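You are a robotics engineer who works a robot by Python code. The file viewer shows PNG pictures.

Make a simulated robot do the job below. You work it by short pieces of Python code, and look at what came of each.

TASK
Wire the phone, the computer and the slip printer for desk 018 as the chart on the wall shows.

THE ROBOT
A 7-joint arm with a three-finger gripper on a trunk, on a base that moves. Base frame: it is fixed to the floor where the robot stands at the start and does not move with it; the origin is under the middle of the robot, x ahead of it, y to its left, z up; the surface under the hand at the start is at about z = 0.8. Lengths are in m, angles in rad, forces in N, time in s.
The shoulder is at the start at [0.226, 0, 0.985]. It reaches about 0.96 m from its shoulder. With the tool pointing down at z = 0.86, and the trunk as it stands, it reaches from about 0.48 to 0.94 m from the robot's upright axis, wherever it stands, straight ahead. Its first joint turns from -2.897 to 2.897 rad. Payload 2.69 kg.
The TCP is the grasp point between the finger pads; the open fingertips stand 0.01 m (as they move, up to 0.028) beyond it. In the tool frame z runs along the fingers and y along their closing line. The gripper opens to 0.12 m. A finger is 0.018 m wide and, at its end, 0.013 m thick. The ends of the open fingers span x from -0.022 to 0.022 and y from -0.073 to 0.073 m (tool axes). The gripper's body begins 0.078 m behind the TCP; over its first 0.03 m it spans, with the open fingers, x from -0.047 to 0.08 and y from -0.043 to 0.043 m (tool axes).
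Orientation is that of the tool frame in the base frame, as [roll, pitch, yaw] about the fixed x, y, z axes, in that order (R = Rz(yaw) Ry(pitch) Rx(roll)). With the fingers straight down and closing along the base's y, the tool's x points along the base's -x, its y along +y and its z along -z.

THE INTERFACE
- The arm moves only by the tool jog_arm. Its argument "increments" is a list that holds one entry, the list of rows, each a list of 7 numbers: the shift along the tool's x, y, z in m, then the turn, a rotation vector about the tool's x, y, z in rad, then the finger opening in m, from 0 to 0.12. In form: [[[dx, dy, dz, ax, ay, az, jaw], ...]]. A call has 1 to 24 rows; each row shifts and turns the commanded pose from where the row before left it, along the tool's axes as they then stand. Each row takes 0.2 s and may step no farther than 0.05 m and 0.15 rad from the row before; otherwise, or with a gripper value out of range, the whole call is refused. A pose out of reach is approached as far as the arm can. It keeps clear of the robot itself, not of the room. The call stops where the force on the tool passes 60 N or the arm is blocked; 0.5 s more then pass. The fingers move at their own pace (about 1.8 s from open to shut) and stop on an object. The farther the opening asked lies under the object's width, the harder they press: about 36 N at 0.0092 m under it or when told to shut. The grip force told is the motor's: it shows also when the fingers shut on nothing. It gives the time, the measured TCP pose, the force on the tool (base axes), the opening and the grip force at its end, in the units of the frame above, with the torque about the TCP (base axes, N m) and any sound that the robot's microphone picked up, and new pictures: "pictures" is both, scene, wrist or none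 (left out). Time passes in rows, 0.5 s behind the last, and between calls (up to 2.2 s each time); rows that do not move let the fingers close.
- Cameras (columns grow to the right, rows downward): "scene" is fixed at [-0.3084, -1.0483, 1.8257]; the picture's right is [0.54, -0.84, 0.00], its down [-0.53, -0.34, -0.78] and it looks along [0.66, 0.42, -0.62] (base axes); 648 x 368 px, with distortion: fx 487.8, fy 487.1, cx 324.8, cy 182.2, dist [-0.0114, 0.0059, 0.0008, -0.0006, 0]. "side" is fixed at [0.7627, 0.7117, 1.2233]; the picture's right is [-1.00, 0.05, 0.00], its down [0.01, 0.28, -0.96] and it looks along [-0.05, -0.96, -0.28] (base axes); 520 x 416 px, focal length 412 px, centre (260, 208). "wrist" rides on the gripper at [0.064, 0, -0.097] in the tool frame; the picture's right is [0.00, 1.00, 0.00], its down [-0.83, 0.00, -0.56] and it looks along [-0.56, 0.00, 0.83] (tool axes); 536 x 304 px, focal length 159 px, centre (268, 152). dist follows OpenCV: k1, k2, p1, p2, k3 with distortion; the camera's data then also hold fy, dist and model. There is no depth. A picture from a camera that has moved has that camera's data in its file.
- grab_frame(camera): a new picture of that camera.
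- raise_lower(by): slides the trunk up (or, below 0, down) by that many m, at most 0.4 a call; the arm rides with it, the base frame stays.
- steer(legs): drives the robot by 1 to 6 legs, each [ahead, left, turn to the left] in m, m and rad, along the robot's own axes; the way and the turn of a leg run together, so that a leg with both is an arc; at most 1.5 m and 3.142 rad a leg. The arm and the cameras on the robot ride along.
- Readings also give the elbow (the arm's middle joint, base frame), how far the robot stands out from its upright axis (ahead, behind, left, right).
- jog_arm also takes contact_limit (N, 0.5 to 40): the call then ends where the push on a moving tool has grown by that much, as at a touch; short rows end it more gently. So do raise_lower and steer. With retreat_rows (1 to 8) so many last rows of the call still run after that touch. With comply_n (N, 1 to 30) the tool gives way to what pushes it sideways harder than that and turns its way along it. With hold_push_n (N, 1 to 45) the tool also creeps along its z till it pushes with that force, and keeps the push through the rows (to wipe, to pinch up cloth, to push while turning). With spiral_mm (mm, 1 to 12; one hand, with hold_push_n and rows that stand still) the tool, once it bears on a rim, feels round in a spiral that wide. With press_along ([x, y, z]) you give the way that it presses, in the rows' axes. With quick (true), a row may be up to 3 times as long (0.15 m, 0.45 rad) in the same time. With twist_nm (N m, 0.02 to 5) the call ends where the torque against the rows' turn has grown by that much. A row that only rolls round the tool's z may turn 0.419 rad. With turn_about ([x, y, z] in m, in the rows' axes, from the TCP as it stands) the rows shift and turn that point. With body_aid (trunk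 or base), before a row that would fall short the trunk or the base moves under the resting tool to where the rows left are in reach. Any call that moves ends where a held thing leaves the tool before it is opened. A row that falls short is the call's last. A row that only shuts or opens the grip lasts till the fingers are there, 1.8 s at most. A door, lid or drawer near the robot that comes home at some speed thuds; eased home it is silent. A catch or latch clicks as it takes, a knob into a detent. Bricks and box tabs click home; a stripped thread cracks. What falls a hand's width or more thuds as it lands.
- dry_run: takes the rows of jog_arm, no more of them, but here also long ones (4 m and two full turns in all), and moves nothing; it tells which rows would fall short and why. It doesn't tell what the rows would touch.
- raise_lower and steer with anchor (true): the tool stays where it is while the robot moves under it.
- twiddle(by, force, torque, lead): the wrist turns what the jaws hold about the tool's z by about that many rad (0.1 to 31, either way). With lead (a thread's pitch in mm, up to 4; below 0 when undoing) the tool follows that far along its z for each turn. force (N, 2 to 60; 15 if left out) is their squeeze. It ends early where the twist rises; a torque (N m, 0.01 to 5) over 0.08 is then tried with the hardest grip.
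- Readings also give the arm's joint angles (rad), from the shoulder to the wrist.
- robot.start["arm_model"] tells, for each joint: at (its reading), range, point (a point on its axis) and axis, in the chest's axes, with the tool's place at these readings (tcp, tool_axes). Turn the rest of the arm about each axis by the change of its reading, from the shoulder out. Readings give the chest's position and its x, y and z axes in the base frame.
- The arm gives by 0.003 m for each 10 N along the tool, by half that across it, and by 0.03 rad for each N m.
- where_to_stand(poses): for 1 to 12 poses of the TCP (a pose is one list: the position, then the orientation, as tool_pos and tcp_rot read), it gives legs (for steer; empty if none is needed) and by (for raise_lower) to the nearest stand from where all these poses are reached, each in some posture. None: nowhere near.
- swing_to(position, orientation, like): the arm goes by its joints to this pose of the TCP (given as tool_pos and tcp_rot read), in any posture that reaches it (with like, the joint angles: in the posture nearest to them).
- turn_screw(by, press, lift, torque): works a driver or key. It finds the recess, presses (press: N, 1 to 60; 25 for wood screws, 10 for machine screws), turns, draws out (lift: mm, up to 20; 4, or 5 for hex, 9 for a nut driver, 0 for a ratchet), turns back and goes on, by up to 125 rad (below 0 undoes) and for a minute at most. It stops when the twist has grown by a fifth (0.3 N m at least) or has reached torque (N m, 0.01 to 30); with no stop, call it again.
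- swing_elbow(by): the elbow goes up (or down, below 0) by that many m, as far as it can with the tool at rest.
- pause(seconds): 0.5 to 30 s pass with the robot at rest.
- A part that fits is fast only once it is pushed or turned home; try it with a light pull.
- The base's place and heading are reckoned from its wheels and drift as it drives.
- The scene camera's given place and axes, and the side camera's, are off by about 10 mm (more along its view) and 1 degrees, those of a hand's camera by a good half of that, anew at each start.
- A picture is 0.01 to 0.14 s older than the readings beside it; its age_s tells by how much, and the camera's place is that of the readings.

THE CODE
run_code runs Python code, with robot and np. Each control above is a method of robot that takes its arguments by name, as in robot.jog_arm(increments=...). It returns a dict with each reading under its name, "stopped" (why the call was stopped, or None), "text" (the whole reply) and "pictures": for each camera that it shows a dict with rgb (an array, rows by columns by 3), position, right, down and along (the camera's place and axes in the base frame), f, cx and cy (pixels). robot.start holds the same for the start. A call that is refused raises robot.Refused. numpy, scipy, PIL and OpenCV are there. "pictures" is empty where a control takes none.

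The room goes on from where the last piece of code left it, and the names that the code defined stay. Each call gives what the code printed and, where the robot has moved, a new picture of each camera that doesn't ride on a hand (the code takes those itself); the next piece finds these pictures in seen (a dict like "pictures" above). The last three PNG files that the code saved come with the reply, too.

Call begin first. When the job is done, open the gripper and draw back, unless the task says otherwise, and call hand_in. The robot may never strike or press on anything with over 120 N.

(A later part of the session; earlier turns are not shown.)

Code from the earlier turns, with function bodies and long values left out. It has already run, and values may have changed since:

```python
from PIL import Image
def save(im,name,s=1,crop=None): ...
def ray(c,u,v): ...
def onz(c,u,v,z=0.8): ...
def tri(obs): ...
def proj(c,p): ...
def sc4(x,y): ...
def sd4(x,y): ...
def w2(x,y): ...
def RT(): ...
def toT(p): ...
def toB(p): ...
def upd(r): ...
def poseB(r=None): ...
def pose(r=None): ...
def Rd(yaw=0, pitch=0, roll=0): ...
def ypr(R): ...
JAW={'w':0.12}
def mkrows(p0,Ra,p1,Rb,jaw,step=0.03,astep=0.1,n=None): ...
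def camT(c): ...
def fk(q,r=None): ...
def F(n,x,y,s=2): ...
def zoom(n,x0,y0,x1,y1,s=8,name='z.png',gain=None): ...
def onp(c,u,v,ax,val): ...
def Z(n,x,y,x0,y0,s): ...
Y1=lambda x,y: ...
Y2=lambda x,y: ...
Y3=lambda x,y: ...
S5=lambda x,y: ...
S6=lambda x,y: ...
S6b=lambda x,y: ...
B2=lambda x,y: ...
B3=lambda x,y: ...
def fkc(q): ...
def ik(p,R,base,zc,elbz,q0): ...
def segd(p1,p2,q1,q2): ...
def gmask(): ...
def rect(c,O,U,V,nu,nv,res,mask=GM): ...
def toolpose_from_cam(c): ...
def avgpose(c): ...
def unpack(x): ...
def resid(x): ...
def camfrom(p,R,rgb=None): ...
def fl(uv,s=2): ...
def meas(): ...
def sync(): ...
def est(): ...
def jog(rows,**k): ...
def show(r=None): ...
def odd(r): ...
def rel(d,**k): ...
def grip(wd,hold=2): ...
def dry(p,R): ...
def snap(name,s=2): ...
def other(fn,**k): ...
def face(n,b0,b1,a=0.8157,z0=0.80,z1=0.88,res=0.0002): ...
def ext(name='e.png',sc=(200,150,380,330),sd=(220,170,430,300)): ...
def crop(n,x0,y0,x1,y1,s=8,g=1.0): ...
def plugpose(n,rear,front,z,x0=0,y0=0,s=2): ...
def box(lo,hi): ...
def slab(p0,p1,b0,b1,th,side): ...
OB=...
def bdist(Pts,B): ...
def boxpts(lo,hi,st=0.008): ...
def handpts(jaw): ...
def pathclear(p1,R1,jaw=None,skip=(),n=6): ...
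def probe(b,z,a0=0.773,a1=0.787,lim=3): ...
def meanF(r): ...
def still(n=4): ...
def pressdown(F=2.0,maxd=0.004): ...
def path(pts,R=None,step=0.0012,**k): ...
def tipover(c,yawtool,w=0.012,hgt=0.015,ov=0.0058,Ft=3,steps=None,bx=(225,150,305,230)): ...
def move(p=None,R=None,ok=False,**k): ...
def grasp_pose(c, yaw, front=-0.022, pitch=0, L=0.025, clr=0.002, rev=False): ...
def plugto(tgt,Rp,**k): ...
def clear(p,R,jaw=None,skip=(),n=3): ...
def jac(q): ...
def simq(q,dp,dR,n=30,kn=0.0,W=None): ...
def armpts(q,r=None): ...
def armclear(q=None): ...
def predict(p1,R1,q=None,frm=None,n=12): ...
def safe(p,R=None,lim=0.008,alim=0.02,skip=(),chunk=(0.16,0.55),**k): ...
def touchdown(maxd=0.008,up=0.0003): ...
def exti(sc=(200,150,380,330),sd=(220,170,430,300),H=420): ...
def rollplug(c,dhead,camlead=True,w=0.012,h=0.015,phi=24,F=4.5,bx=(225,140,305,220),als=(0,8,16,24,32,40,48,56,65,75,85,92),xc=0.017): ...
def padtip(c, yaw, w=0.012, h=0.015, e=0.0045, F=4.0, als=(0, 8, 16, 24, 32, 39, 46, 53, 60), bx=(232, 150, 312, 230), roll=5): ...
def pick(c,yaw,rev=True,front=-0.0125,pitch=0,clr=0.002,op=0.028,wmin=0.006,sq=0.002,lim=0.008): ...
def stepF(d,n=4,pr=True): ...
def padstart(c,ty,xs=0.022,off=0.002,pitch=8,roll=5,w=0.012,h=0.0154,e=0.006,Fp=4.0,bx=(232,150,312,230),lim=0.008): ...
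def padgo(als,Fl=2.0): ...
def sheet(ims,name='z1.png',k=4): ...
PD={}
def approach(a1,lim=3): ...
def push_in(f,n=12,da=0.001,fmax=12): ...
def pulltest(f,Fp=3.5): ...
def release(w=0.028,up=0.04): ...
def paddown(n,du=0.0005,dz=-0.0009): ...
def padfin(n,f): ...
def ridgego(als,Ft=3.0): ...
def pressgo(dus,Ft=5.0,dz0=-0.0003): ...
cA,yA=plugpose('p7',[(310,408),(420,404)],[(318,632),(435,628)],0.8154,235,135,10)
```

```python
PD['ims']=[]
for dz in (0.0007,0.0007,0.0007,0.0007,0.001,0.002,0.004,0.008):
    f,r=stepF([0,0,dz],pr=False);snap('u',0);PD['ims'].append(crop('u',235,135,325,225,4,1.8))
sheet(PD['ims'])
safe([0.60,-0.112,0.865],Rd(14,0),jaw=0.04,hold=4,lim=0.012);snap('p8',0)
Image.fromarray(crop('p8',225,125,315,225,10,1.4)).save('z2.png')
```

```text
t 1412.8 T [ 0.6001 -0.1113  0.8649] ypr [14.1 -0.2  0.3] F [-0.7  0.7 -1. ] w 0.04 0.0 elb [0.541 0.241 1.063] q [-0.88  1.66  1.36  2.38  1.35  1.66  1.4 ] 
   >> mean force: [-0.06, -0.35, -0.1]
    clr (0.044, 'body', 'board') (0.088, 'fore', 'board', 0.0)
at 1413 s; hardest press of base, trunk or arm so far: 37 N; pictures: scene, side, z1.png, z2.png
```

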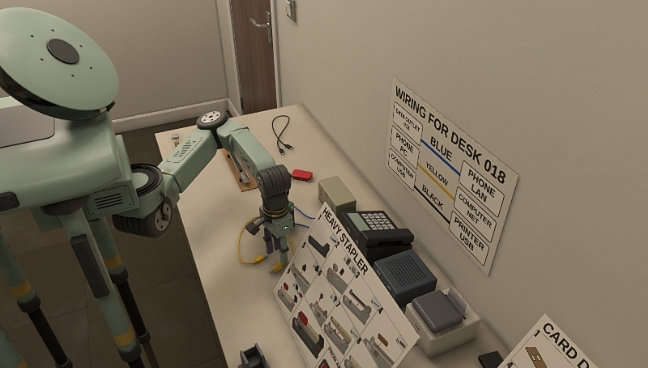

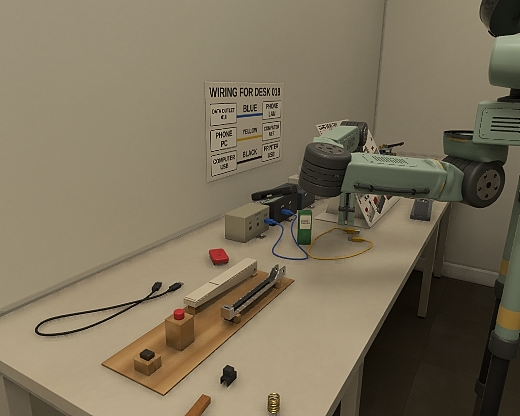

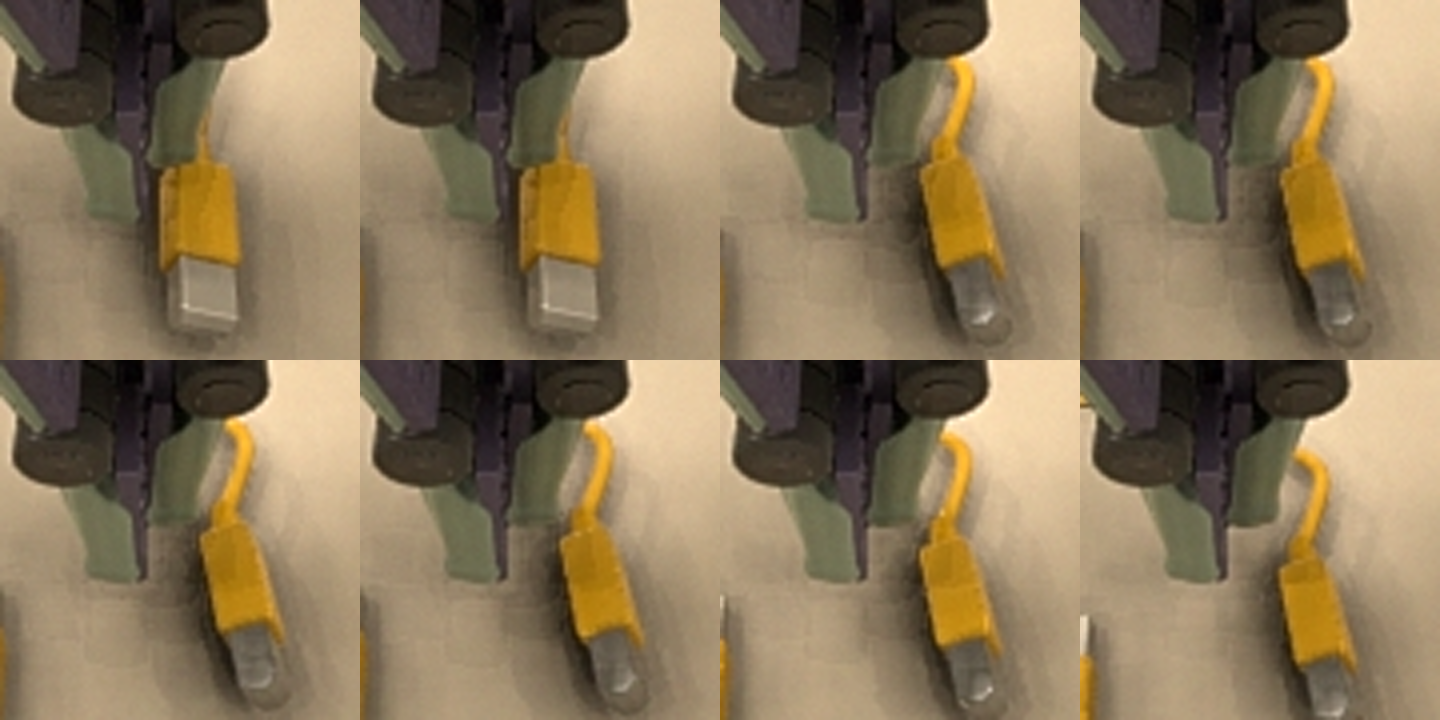

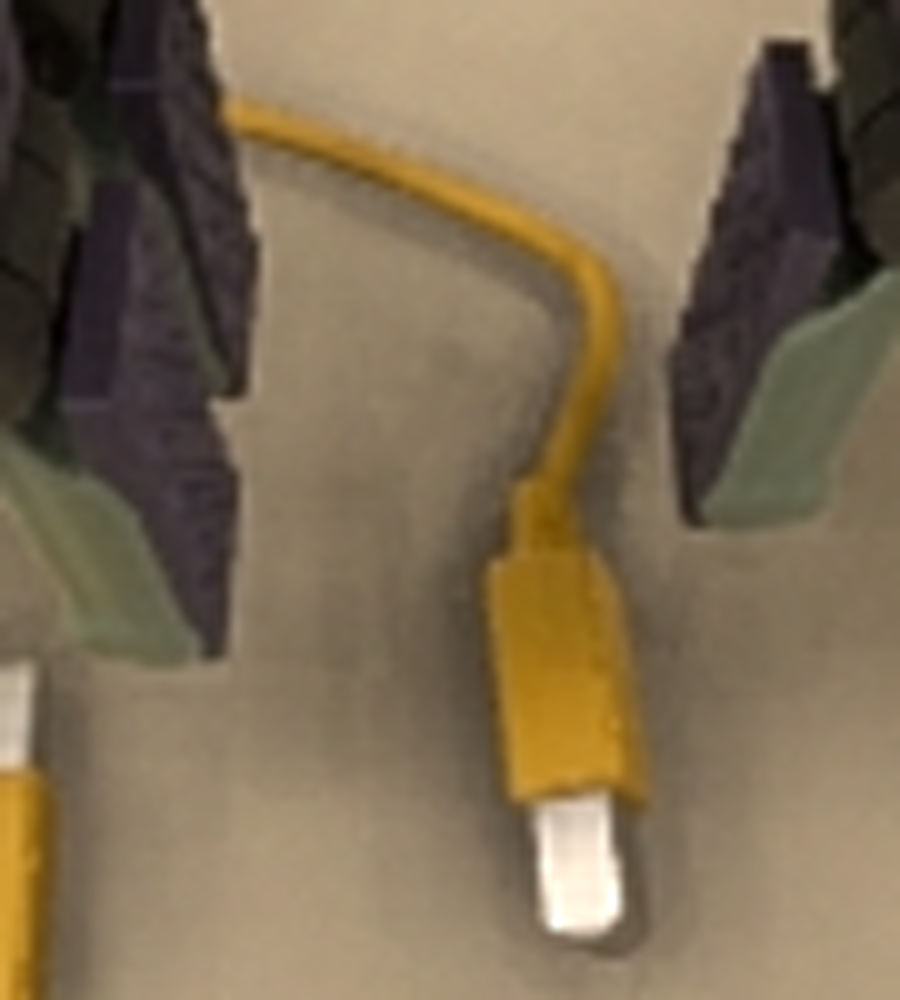

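```python
cA,yA=plugpose('p8',[(485,565),(612,555)],[(512,795),(640,788)],0.816,225,125,10)
p,R=pick(cA,yA,rev=True,op=0.03,sq=0.004,clr=0.0015)
W2=(((0.605,-0.10,0.85),30),((0.61,-0.075,0.857),55),((0.625,-0.062,0.857),90),((0.645,-0.062,0.853),120),((0.665,-0.078,0.842),155),((0.685,-0.095,0.835),185),((0.69,-0.098,0.833),205))
for q,ty in W2: print(q,ty,clear(np.array(q),Rd(ty,0),n=2))
```

```text
rear [ 0.5995 -0.1218  0.816 ] front [ 0.5766 -0.1295  0.816 ] len 0.0242 yaw -161.4 widths 0.0135 0.0125
t 1415.5 T [ 0.5869 -0.1256  0.8297] ypr [19.  -0.2 -0.1] F [ 0.3 -0.3 -0.2] w 0.0219 0.1 elb [0.548 0.233 1.05 ] q [-0.85  1.63  1.46  2.42  1.44  1.6   1.26] 
   >> mean force: [-0.19, -0.16, -0.02]
t 1416.7 T [ 0.5883 -0.1264  0.8301] ypr [18.4 -0.2 -0.1] F [-0.2  0.2  0.2] w 0.0121 30.1 elb [0.547 0.231 1.049] q [-0.85  1.63  1.46  2.42  1.44  1.6   1.26] 
   >> mean force: [0.06, 0.06, 0.08]
(0.605, -0.1, 0.85) 30 [(0.047, 'body', 'board'), (0.065, 'wrist', 'board')]
(0.61, -0.075, 0.857) 55 [(0.062, 'side', 'green'), (0.065, 'cam', 'board')]
(0.625, -0.062, 0.857) 90 [(0.04, 'cam', 'board'), (0.05, 'body', 'green')]
(0.645, -0.062, 0.853) 120 [(0.036, 'body', 'green'), (0.044, 'cam', 'board')]
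(0.665, -0.078, 0.842) 155 [(0.036, 'body', 'green'), (0.051, 'side', 'green')]
(0.685, -0.095, 0.835) 185 [(0.051, 'wrist', 'board'), (0.054, 'body', 'board')]
(0.69, -0.098, 0.833) 205 [(0.036, 'wrist', 'board'), (0.047, 'body', 'board')]
at 1417 s; hardest press of base, trunk or arm so far: 37 N; pictures: scene, side, g.png
```

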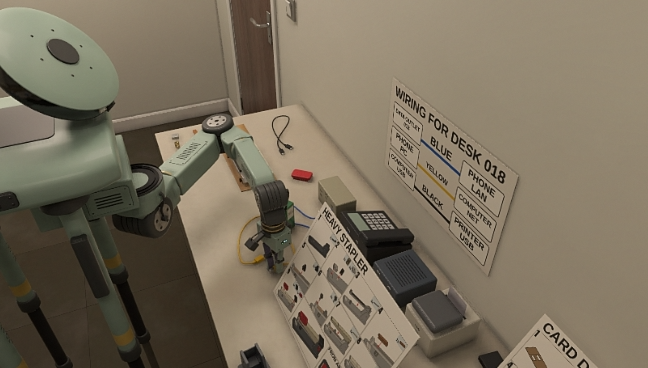

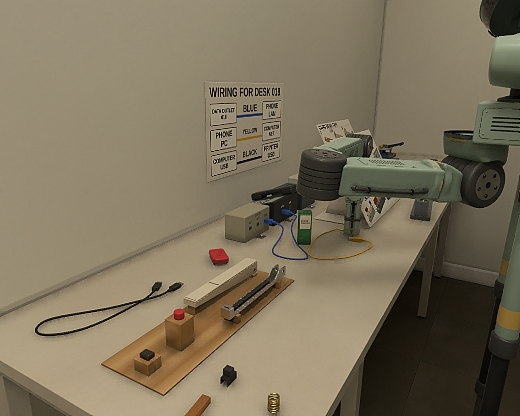

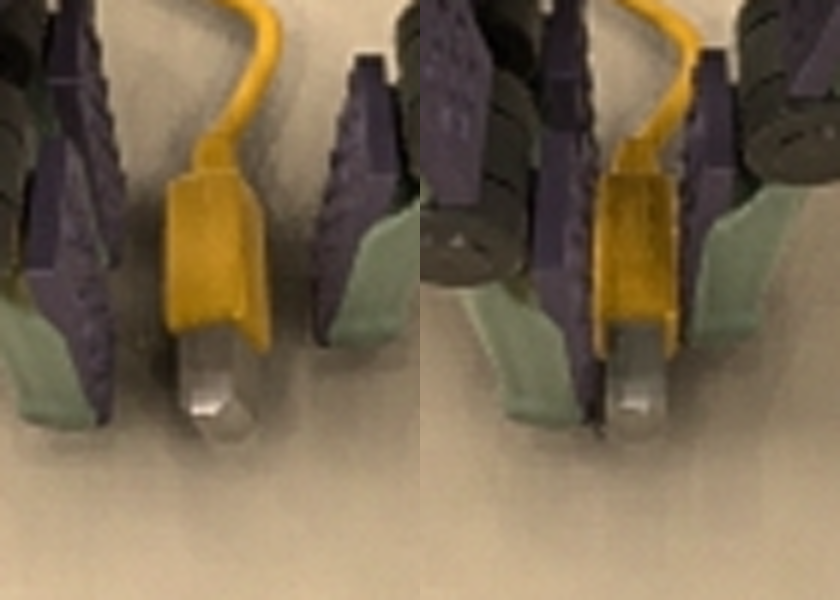

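```python
rel([0,0,0.005],quiet=True)
for q,ty in W2: safe(q,Rd(ty,0),step=0.01,lim=0.012,quiet=True)
move([0.69,-0.098,0.8303],step=0.003,hold=3,quiet=True)
other(robot.pause,seconds=8)
for w in (0.012,0.016,0.021,0.028): JAW['w']=w;jog([[0,0,0,0,0,0,w]]*2)
rel([0,0,0.025],step=0.008,quiet=True,hold=2)
safe([0.668,-0.098,0.865],Rd(180,0),jaw=0.05,hold=4,lim=0.008);snap('p9')
Image.fromarray(crop('p9',235,150,325,240,9,1.4)).save('z2.png')
```

```text
t 1430.3 T [ 0.6891 -0.0985  0.8296] ypr [-155.1   -0.4   -0. ] F [ 0.5 -0.  -0.1] w 0.0126 30.4 elb [0.536 0.224 1.14 ] q [-0.86  1.9   1.64  2.13  1.34  1.34 -1.66] 
   >> mean force: [0.23, -0.27, -0.32]
t 1438.3 T [ 0.6891 -0.0985  0.8296] ypr [-155.1   -0.4   -0. ] F [0.1 0.6 1. ] w 0.0123 29.7 elb [0.536 0.224 1.14 ] q [-0.86  1.9   1.64  2.13  1.34  1.34 -1.66] 
   >> mean force: [0.14, -0.02, -0.02]
t 1442.8 T [ 0.6896 -0.0995  0.8545] ypr [-155.1   -0.4   -0. ] F [ 0.2  0.4 -0.2] w 0.0274 0.0 elb [0.529 0.221 1.147] q [-0.87  1.92  1.59  2.12  1.28  1.38 -1.64] 
   >> mean force: [0.01, -0.26, 0.42]
t 1444.7 T [ 0.6681 -0.0974  0.866 ] ypr [-179.8    0.     0.1] F [0.6 0.3 0.8] w 0.0497 0.0 elb [0.524 0.234 1.14 ] q [-0.91  1.89  1.51  2.18  1.28  1.44 -1.25] 
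   >> mean force: [-0.12, 0.17, -0.11]
    clr (0.038, 'wrist', 'board') (0.064, 'fore', 'board', 0.0)
at 1445 s; hardest press of base, trunk or arm so far: 37 N; pictures: scene, side, p9.png, z2.png
```

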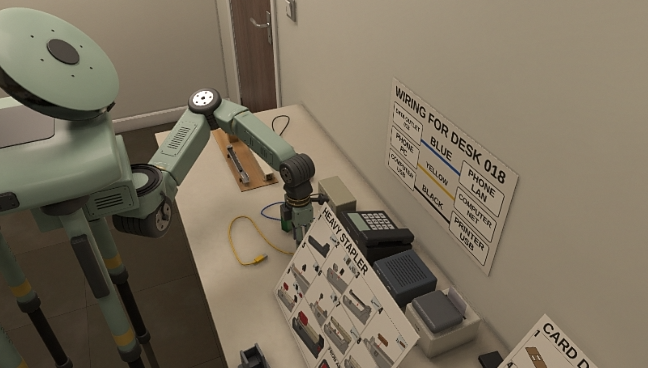

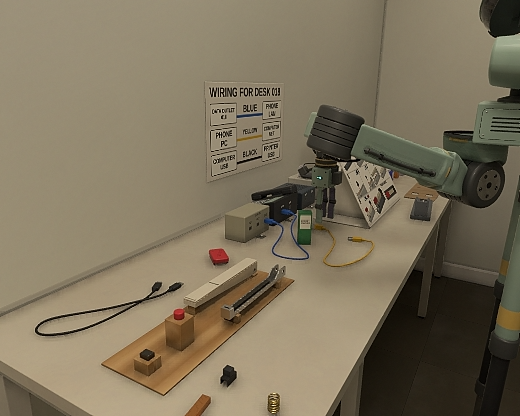

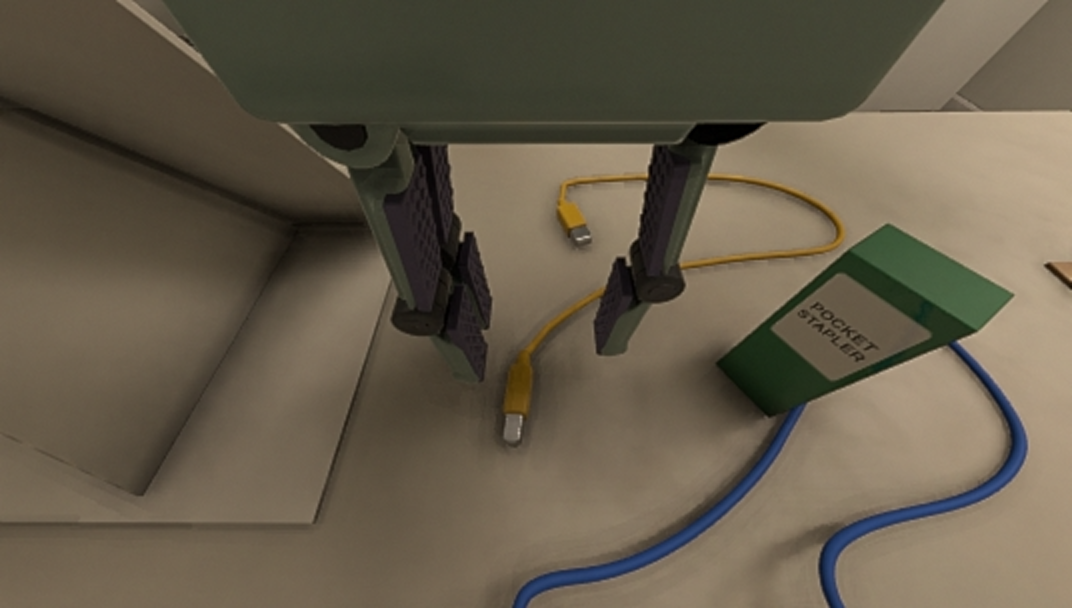

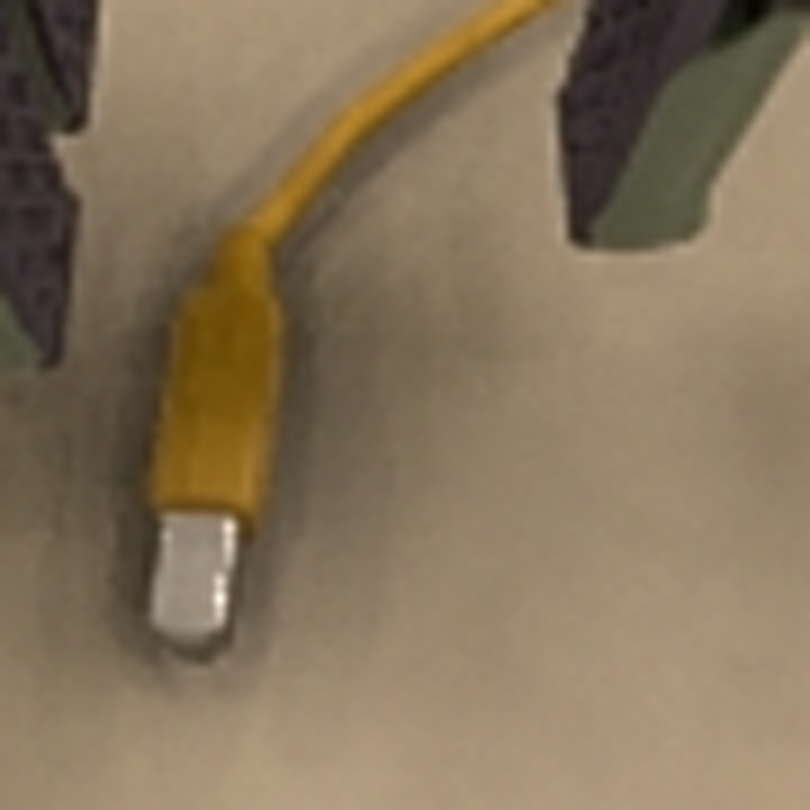

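```python
cA,yA=plugpose('p9',[(175,293),(275,297)],[(150,502),(252,507)],0.8154,235,150,9)
R=Rd(yA+180,13,3);Rl=Rd(yA+180,0);E=np.r_[cA[:2],0.8154]+Rl[:,0]*0.0075
p=E-R@np.array([0.022,0,0.0265]);p2=p+Rl[:,1]*0.022+[0,0,-0.006]
print(clear(p,R,0),clear(p2,R,0),armclear(predict(p2,R)[-1])[0])
assert clear(p2,R,0)[0][0]>0.012 and armclear(predict(p2,R)[-1])[0][0]>0.018
padstart(cA,yA+180,off=-0.0075,pitch=13,roll=3,e=0.007,Fp=3.5,bx=(232,125,322,215),lim=0.012)
padgo([8,16,24,32]);ridgego([39,46,53]);pressgo([0.0012]*4)
pressgo([0.0008,0.0006,0.0005,0.0003],Ft=3.0,dz0=-0.0001)
sheet(PD['ims'])
```

```text
rear [ 0.6725 -0.1087  0.8154] front [ 0.6967 -0.1103  0.8154] len 0.0242 yaw -3.9 widths 0.0118 0.0111
[(0.039, 'cam', 'phone'), (0.05, 'wrist', 'board'), (0.051, 'cam', 'handset')] [(0.028, 'wrist', 'board'), (0.03, 'body', 'board'), (0.033, 'cam', 'handset')] (0.033, 'fore', 'board', 0.0)
contact 10 [-0.0006 -0.0008 -0.0019] [-0.5037  0.3359  4.97  ]
   8 0.3 [1.  0.5 3.7] [ 0.6766 -0.1084  0.8447]
   16 0.0 [-0.5  0.3  5.8] [ 0.6764 -0.1106  0.8448]
   24 0.5 [-0.4  1.   5.1] [ 0.6768 -0.1131  0.8451]
   32 0.2 [-0.7  1.2  7.9] [ 0.6765 -0.1158  0.8457]
  r 39 0.7 [-0.5  0.2  5. ] [ 0.6754 -0.1181  0.8462]
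  r 46 0.2 [ 0.8 -0.   3.2] [ 0.6755 -0.1211  0.8457]
  r 53 -0.4 [ 0.4 -0.4  5.4] [ 0.6753 -0.1234  0.847 ]
  p 1.2 -0.2 [-2.3 -0.6  5.3] [ 0.6754 -0.1247  0.8463]
  p 1.2 -0.2 [-1.6 -1.   4.2] [ 0.6755 -0.1268  0.8458]
  p 1.2 -0.5 [-1.7 -2.1  7.1] [ 0.6744 -0.1274  0.8453]
  p 1.2 0.2 [-0.2  0.2  0.4] [ 0.6766 -0.1286  0.8435]
  p 0.8 -0.7 [ 0.1 -0.4  0.8] [ 0.6753 -0.1292  0.8425]
  p 0.6 -0.6 [ 0.2 -0.2  0.6] [ 0.6751 -0.1292  0.8417]
  p 0.5 -0.7 [ 0.  -0.   0.1] [ 0.6752 -0.1301  0.8425]
  p 0.3 -0.8 [-0.2 -0.2  0.4] [ 0.6764 -0.1309  0.8401]
at 1477 s; hardest press of base, trunk or arm so far: 37 N; pictures: scene, side, z1.png
```

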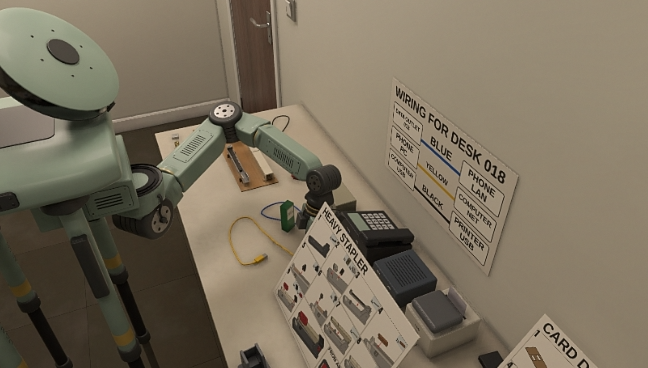

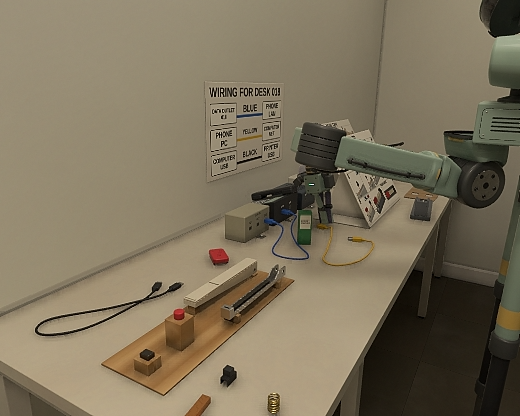

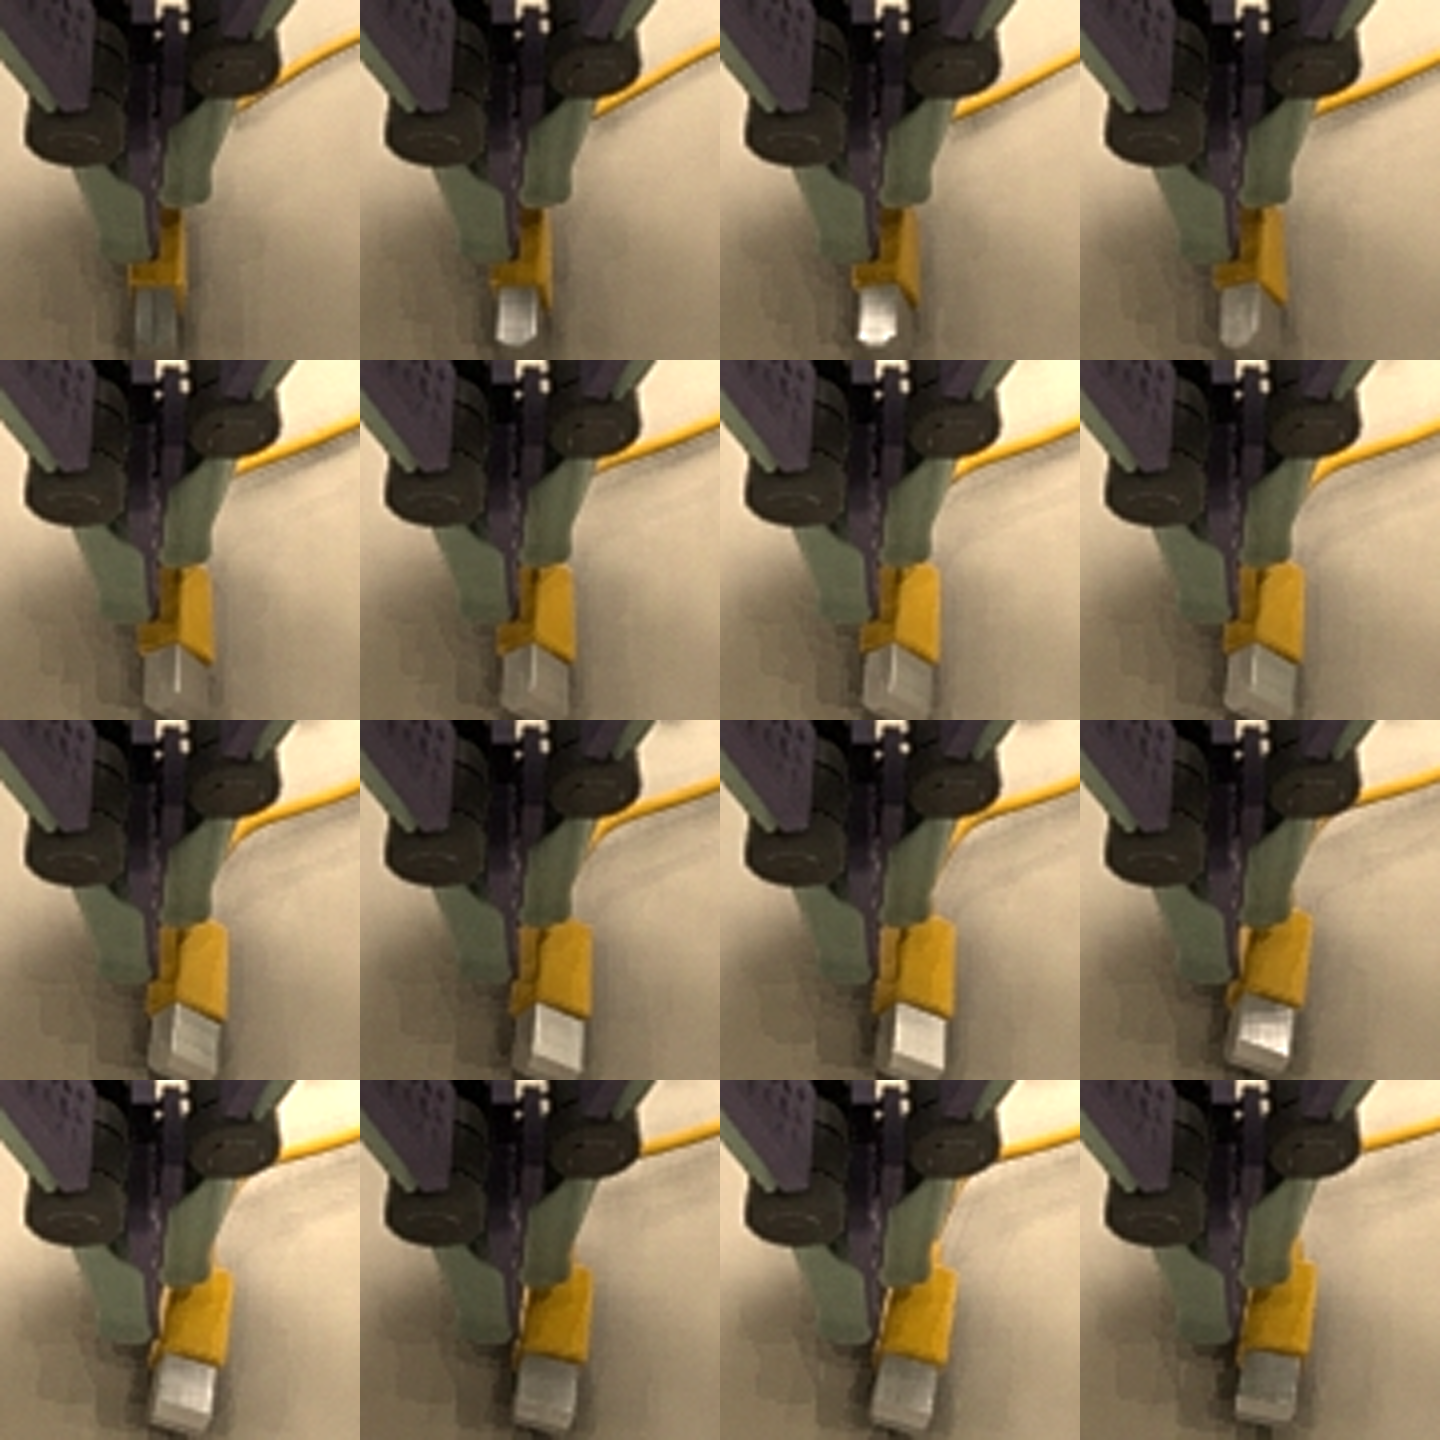

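```python
PD['ims']=[];pressgo([0,0,-0.002,-0.002,-0.002,-0.002]+[-0.003]*13,Ft=1.2,dz0=0)
ims=PD['ims'][::3]
other(robot.pause,seconds=20)
for dz in (0.0008,0.0008,0.0008,0.001,0.001,0.001,0.002,0.004,0.008):
    f,r=stepF([0,0,dz],pr=False);snap('u',0);ims.append(crop('u',*PD['bx'],4,1.8))
sheet(ims)
```

```text
p 0 -0.2 [-0.2 -0.4  0.3] [ 0.6755 -0.1302  0.8401]
  p 0 -0.2 [ 0.2 -0.   0.6] [ 0.6765 -0.1297  0.8402]
  p -2.0 -0.1 [-0.1 -0.1 -0.2] [ 0.6752 -0.1279  0.8393]
  p -2.0 -0.3 [ 0.2 -0.2  0.6] [ 0.6753 -0.1269  0.8394]
  p -2.0 -0.2 [0.1 0.  0.3] [ 0.6769 -0.1252  0.8398]
  p -2.0 -0.2 [-0.   0.   0.1] [ 0.6761 -0.1232  0.8402]
  p -3.0 -0.3 [-0.   0.1  0.4] [ 0.676  -0.1197  0.8399]
  p -3.0 -0.2 [-0.3 -0.6  1.1] [ 0.6759 -0.1164  0.8393]
  p -3.0 -0.0 [ 0.4 -1.3  2.5] [ 0.6759 -0.1133  0.8396]
  p -3.0 0.3 [-0.3  0.1  0. ] [ 0.678  -0.1099  0.84  ]
  p -3.0 -0.3 [-0.3 -0.2  1.2] [ 0.6772 -0.1076  0.8386]
  p -3.0 -0.0 [-0.2 -1.3  2.4] [ 0.6786 -0.1045  0.8392]
  p -3.0 0.3 [ 0.4 -0.5  1.5] [ 0.6778 -0.1012  0.8399]
  p -3.0 0.1 [0.1 0.5 0.2] [ 0.6772 -0.0992  0.84  ]
  p -3.0 -0.3 [-0.6 -1.1  2.1] [ 0.6772 -0.0956  0.8392]
  p -3.0 0.2 [ 0.1  0.2 -0. ] [ 0.6774 -0.0925  0.8388]
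  p -3.0 -0.3 [ 0.4 -0.2  0.2] [ 0.6781 -0.0903  0.8396]
  p -3.0 -0.2 [-0.1  0.1  0.3] [ 0.6789 -0.0854  0.8394]
  p -3.0 -0.2 [ 0.2 -0.4  0.5] [ 0.6801 -0.0834  0.8399]
t 1522.2 T [ 0.68   -0.0834  0.8399] ypr [176.3  13.1   3.1] F [ 0.5 -0.   0.1] w 0.0 30.1 elb [0.541 0.231 1.103] q [-0.86  1.79  1.6   1.99  1.15  1.53 -1.01] 
   >> mean force: [0.03, -0.12, 0.25]
at 1532 s; hardest press of base, trunk or arm so far: 37 N; pictures: scene, side, z1.png
```

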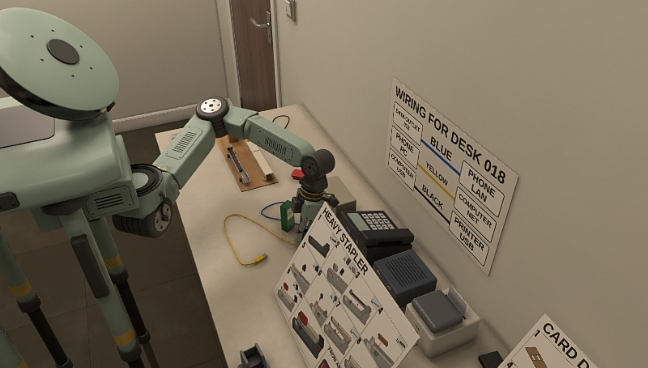

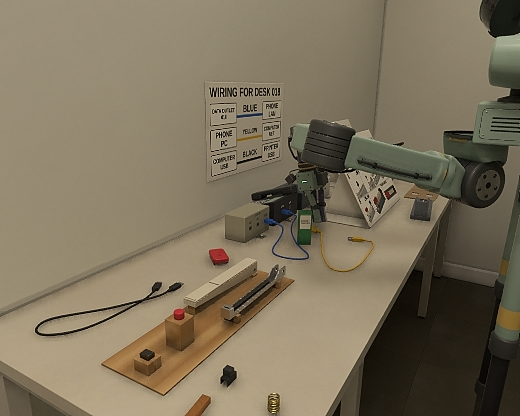

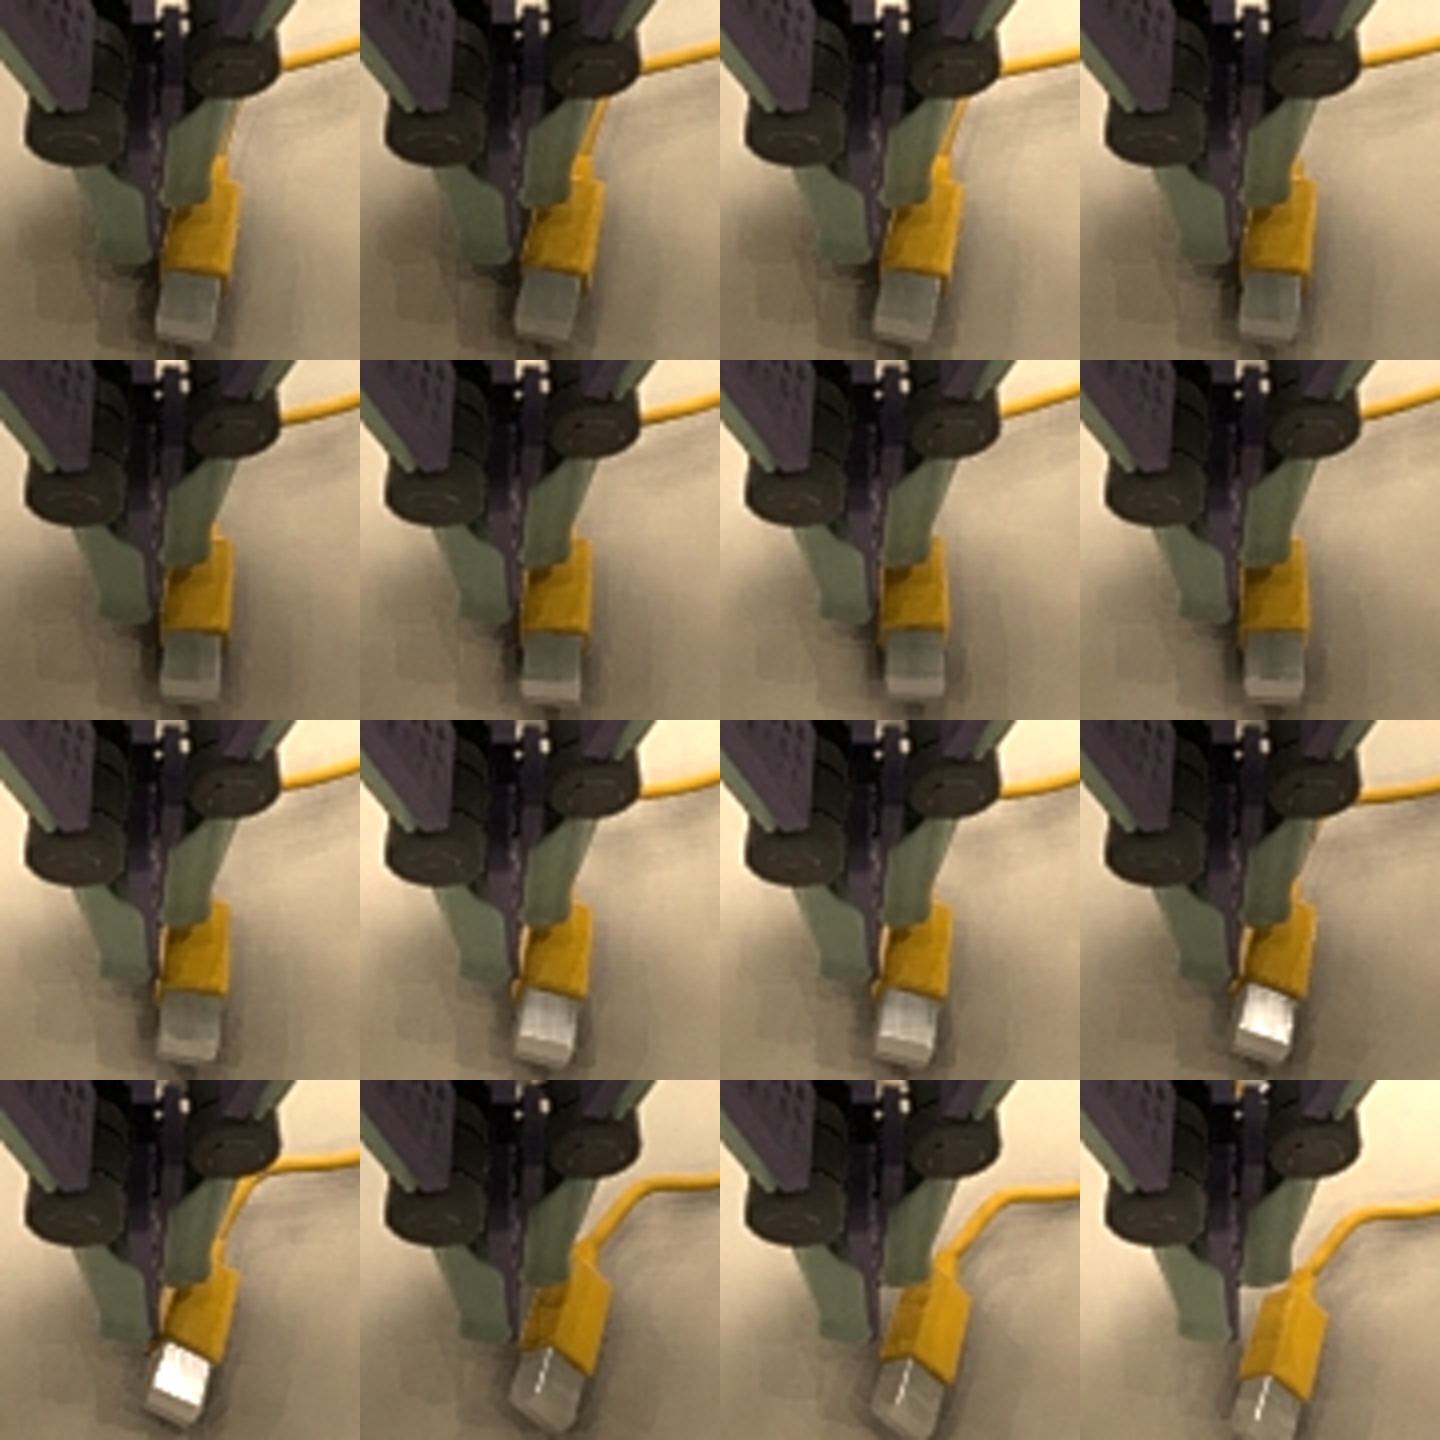

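```python
safe([0.672,-0.070,0.862],Rd(163,0),jaw=0.05,hold=4,lim=0.008);snap('q0',0)
safe([0.71,-0.075,0.90],Rd(163,0),jaw=0.03,quiet=True)
safe([0.71,-0.075,0.90],Rd(70,0),quiet=True)
safe([0.71,-0.08,0.90],Rd(-15,0),quiet=True)
safe([0.69,-0.078,0.86],Rd(-17,0),jaw=0.045,hold=4);snap('q1')
Image.fromarray(np.hstack([crop('q0',240,150,310,240,10,1.4),crop('q1',235,140,305,230,10,1.4)])).save('z2.png')
```

```text
t 1533.9 T [ 0.6718 -0.0691  0.8626] ypr [163.1   0.   -0. ] F [0.5 0.7 0.7] w 0.05 0.1 elb [0.508 0.251 1.124] q [-0.97  1.84  1.5   2.18  1.31  1.47 -0.89] 
   >> mean force: [0.02, 0.22, 0.19]
    clr (0.035, 'fing', 'green') (0.086, 'fore', 'board', 0.0)
t 1544.8 T [ 0.6908 -0.0794  0.8584] ypr [-16.9   0.3  -0. ] F [ 0.2  0.1 -0.5] w 0.0449 0.1 elb [0.532 0.245 1.062] q [-0.91  1.66  1.43  2.13  1.43  1.64  2.22] 
   >> mean force: [-0.09, 0.01, -0.54]
    clr (0.042, 'fing', 'green') (0.075, 'fore', 'board', 0.0)
at 1545 s; hardest press of base, trunk or arm so far: 37 N; pictures: scene, side, q1.png, z2.png
```

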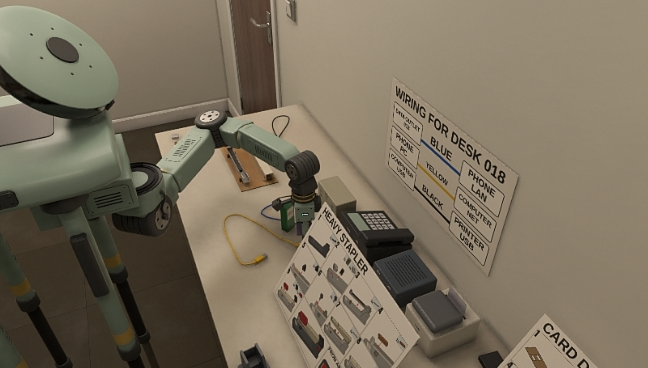

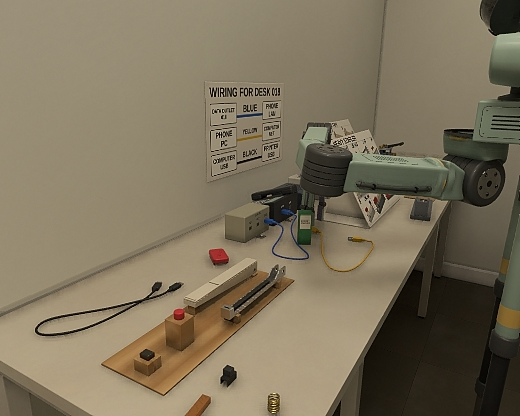

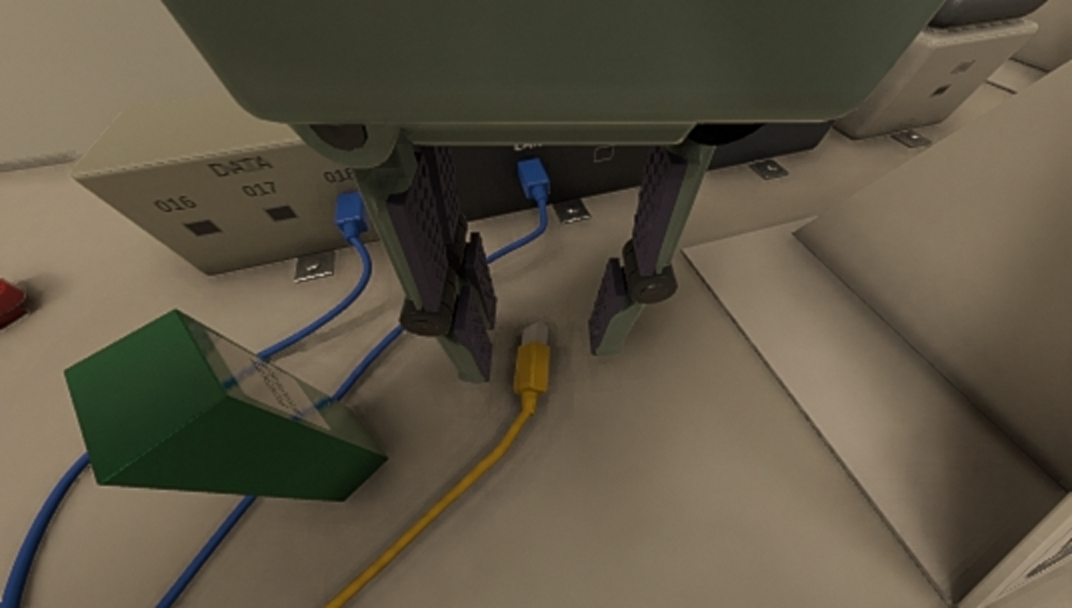

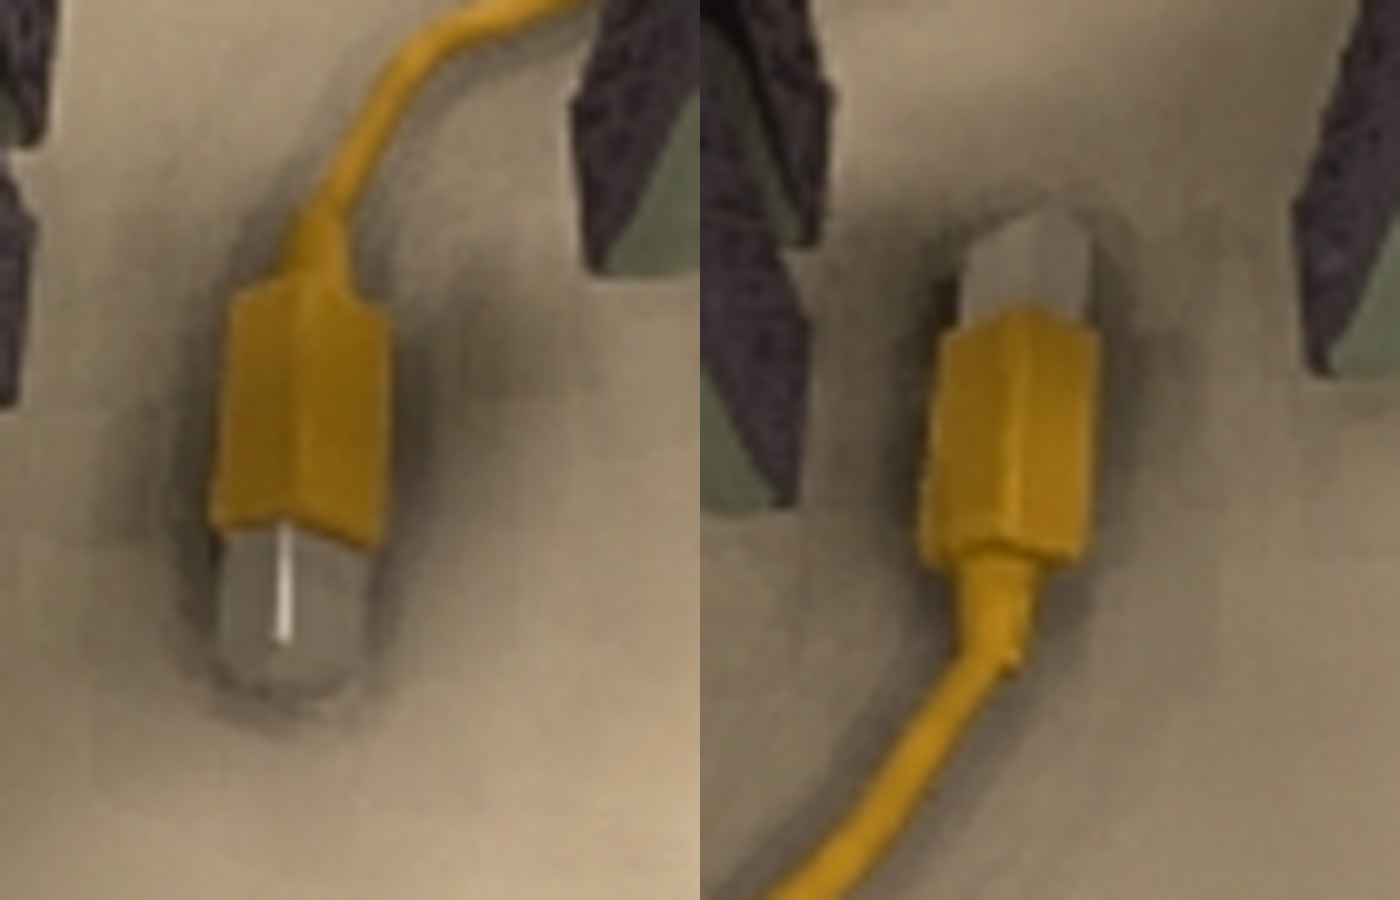

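```python
c1,h1=plugpose('q0',[(305,275)],[(285,518)],0.819,240,150,10)
c2,h2=plugpose('q1',[(305,530)],[(330,308)],0.819,235,140,10)
hA=(h1+h2)/2;C=np.r_[c2[:2]*0.7+c1[:2]*0.3,0.8097]
RG=Rd(hA,0,-16);print(RG[:,2],RG[:,1])
loc=np.array([-0.0085,0.0006,0.0236]);pG=C-RG@loc
print(pG,clear(pG,RG,0.025),armclear(predict(pG,RG)[-1])[0])
```

```text
rear [ 0.6732 -0.0697  0.819 ] front [ 0.6966 -0.0787  0.819 ] len 0.0251 yaw -21.2 widths 0.0 0.0
rear [ 0.6739 -0.069   0.819 ] front [ 0.6959 -0.0779  0.819 ] len 0.0237 yaw -22.1 widths 0.0 0.0
[-0.1018 -0.2562 -0.9613] [ 0.3549  0.8934 -0.2756]
[ 0.6792 -0.065   0.8326] [(-0.0, 'body', 'green'), (0.018, 'fing', 'green'), (0.019, 'cam', 'green')] (0.093, 'fore', 'jig', 0.86)
at 1545 s; hardest press of base, trunk or arm so far: 37 N; pictures: none, as the robot has not moved
```

```python
for le in (4,7,10,12):
  for pit in (0,):
    RG=Rd(hA,pit,-le);pG=C-RG@loc;print(le,pit,pG,clear(pG,RG,0.025))
print(OB['green']);print({k:(v.min(0),v.max(0)) for k,v in handpts(0.025).items()})
print('green top',onz(*F('q1',178,310),0.897),onz(*F('q1',230,385),0.897),onz(*F('q1',100,483),0.897),onz(*F('q1',65,372),0.897),'base',onz(*F('q1',387,458)),onz(*F('q1',345,501)))
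```

```text
4 0 [ 0.6774 -0.0696  0.8333] [(0.019, 'body', 'green'), (0.037, 'fing', 'green'), (0.042, 'cam', 'green')]
7 0 [ 0.6778 -0.0684  0.8332] [(0.014, 'body', 'green'), (0.033, 'fing', 'green'), (0.036, 'cam', 'green')]
10 0 [ 0.6783 -0.0673  0.833 ] [(0.009, 'body', 'green'), (0.028, 'fing', 'green'), (0.03, 'cam', 'green')]
12 0 [ 0.6786 -0.0665  0.8329] [(0.005, 'body', 'green'), (0.024, 'fing', 'green'), (0.027, 'cam', 'green')]
(array([0.677, 0.025, 0.85 ]), array([0.023, 0.021, 0.05 ]), array([[1., 0., 0.],
       [0., 1., 0.],
       [0., 0., 1.]]))
{'fing': (array([-0.022 , -0.0255, -0.078 ]), array([0.022 , 0.0255, 0.028 ])), 'body': (array([-0.03 , -0.043, -0.15 ]), array([ 0.03 ,  0.043, -0.078])), 'side': (array([-0.05 , -0.03 , -0.145]), array([-0.03,  0.03, -0.09])), 'cam': (array([ 0.03 , -0.018, -0.14 ]), array([ 0.092,  0.018, -0.09 ])), 'wrist': (array([-0.045, -0.045, -0.28 ]), array([ 0.045,  0.045, -0.15 ]))}
green top [0.6933 0.0205 0.897 ] [0.6668 0.0026 0.897 ] [0.6524 0.0222 0.897 ] [0.6813 0.0405 0.897 ] base [0.6659 0.0053 0.8   ] [0.6532 0.024  0.8   ]
at 1545 s; hardest press of base, trunk or arm so far: 37 N; pictures: none, as the robot has not moved
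```

```python
RG=Rd(hA,0,-10);loc=np.array([-0.0085,0.0005,0.0232]);pG=C-RG@loc
BX=(240,115,305,195)
safe(pG-RG[:,2]*0.02,RG,jaw=0.026,lim=0.006,step=0.01,hold=2)
safe(pG,RG,lim=0.006,step=0.004,hold=4);snap('u',0);ims=[crop('u',*BX,6,1.8)]
grip(0.0155,4);snap('u',0);ims.append(crop('u',*BX,6,1.8))
sheet(ims,k=2)
```

```text
t 1545.7 T [ 0.679  -0.0644  0.8523] ypr [-21.8   0.1 -10. ] F [-0.4 -1.1 -0.3] w 0.0263 0.1 elb [0.502 0.273 1.027] q [-1.02  1.56  1.4   2.13  1.36  1.6   2.41] 
   >> mean force: [-0.09, 0.17, -0.23]
    clr (0.022, 'body', 'green') (0.11, 'upper', 'jig', 1.0)
t 1547.6 T [ 0.6783 -0.068   0.8335] ypr [-21.7  -0.   -9.8] F [ 1.1  0.1 -0.3] w 0.0263 0.0 elb [0.506 0.273 1.02 ] q [-1.02  1.53  1.45  2.14  1.41  1.58  2.4 ] 
   >> mean force: [0.17, 0.14, -0.07]
    clr (0.008, 'body', 'green') (0.102, 'upper', 'jig', 1.0)
t 1549.0 T [ 0.6783 -0.068   0.8335] ypr [-21.7  -0.   -9.8] F [-0.6 -0.   0.3] w 0.0196 9.1 elb [0.506 0.273 1.02 ] q [-1.02  1.53  1.45  2.14  1.41  1.58  2.4 ] 
   >> mean force: [-0.11, 0.11, -0.15]
at 1549 s; hardest press of base, trunk or arm so far: 37 N; pictures: scene, side, z1.png
```

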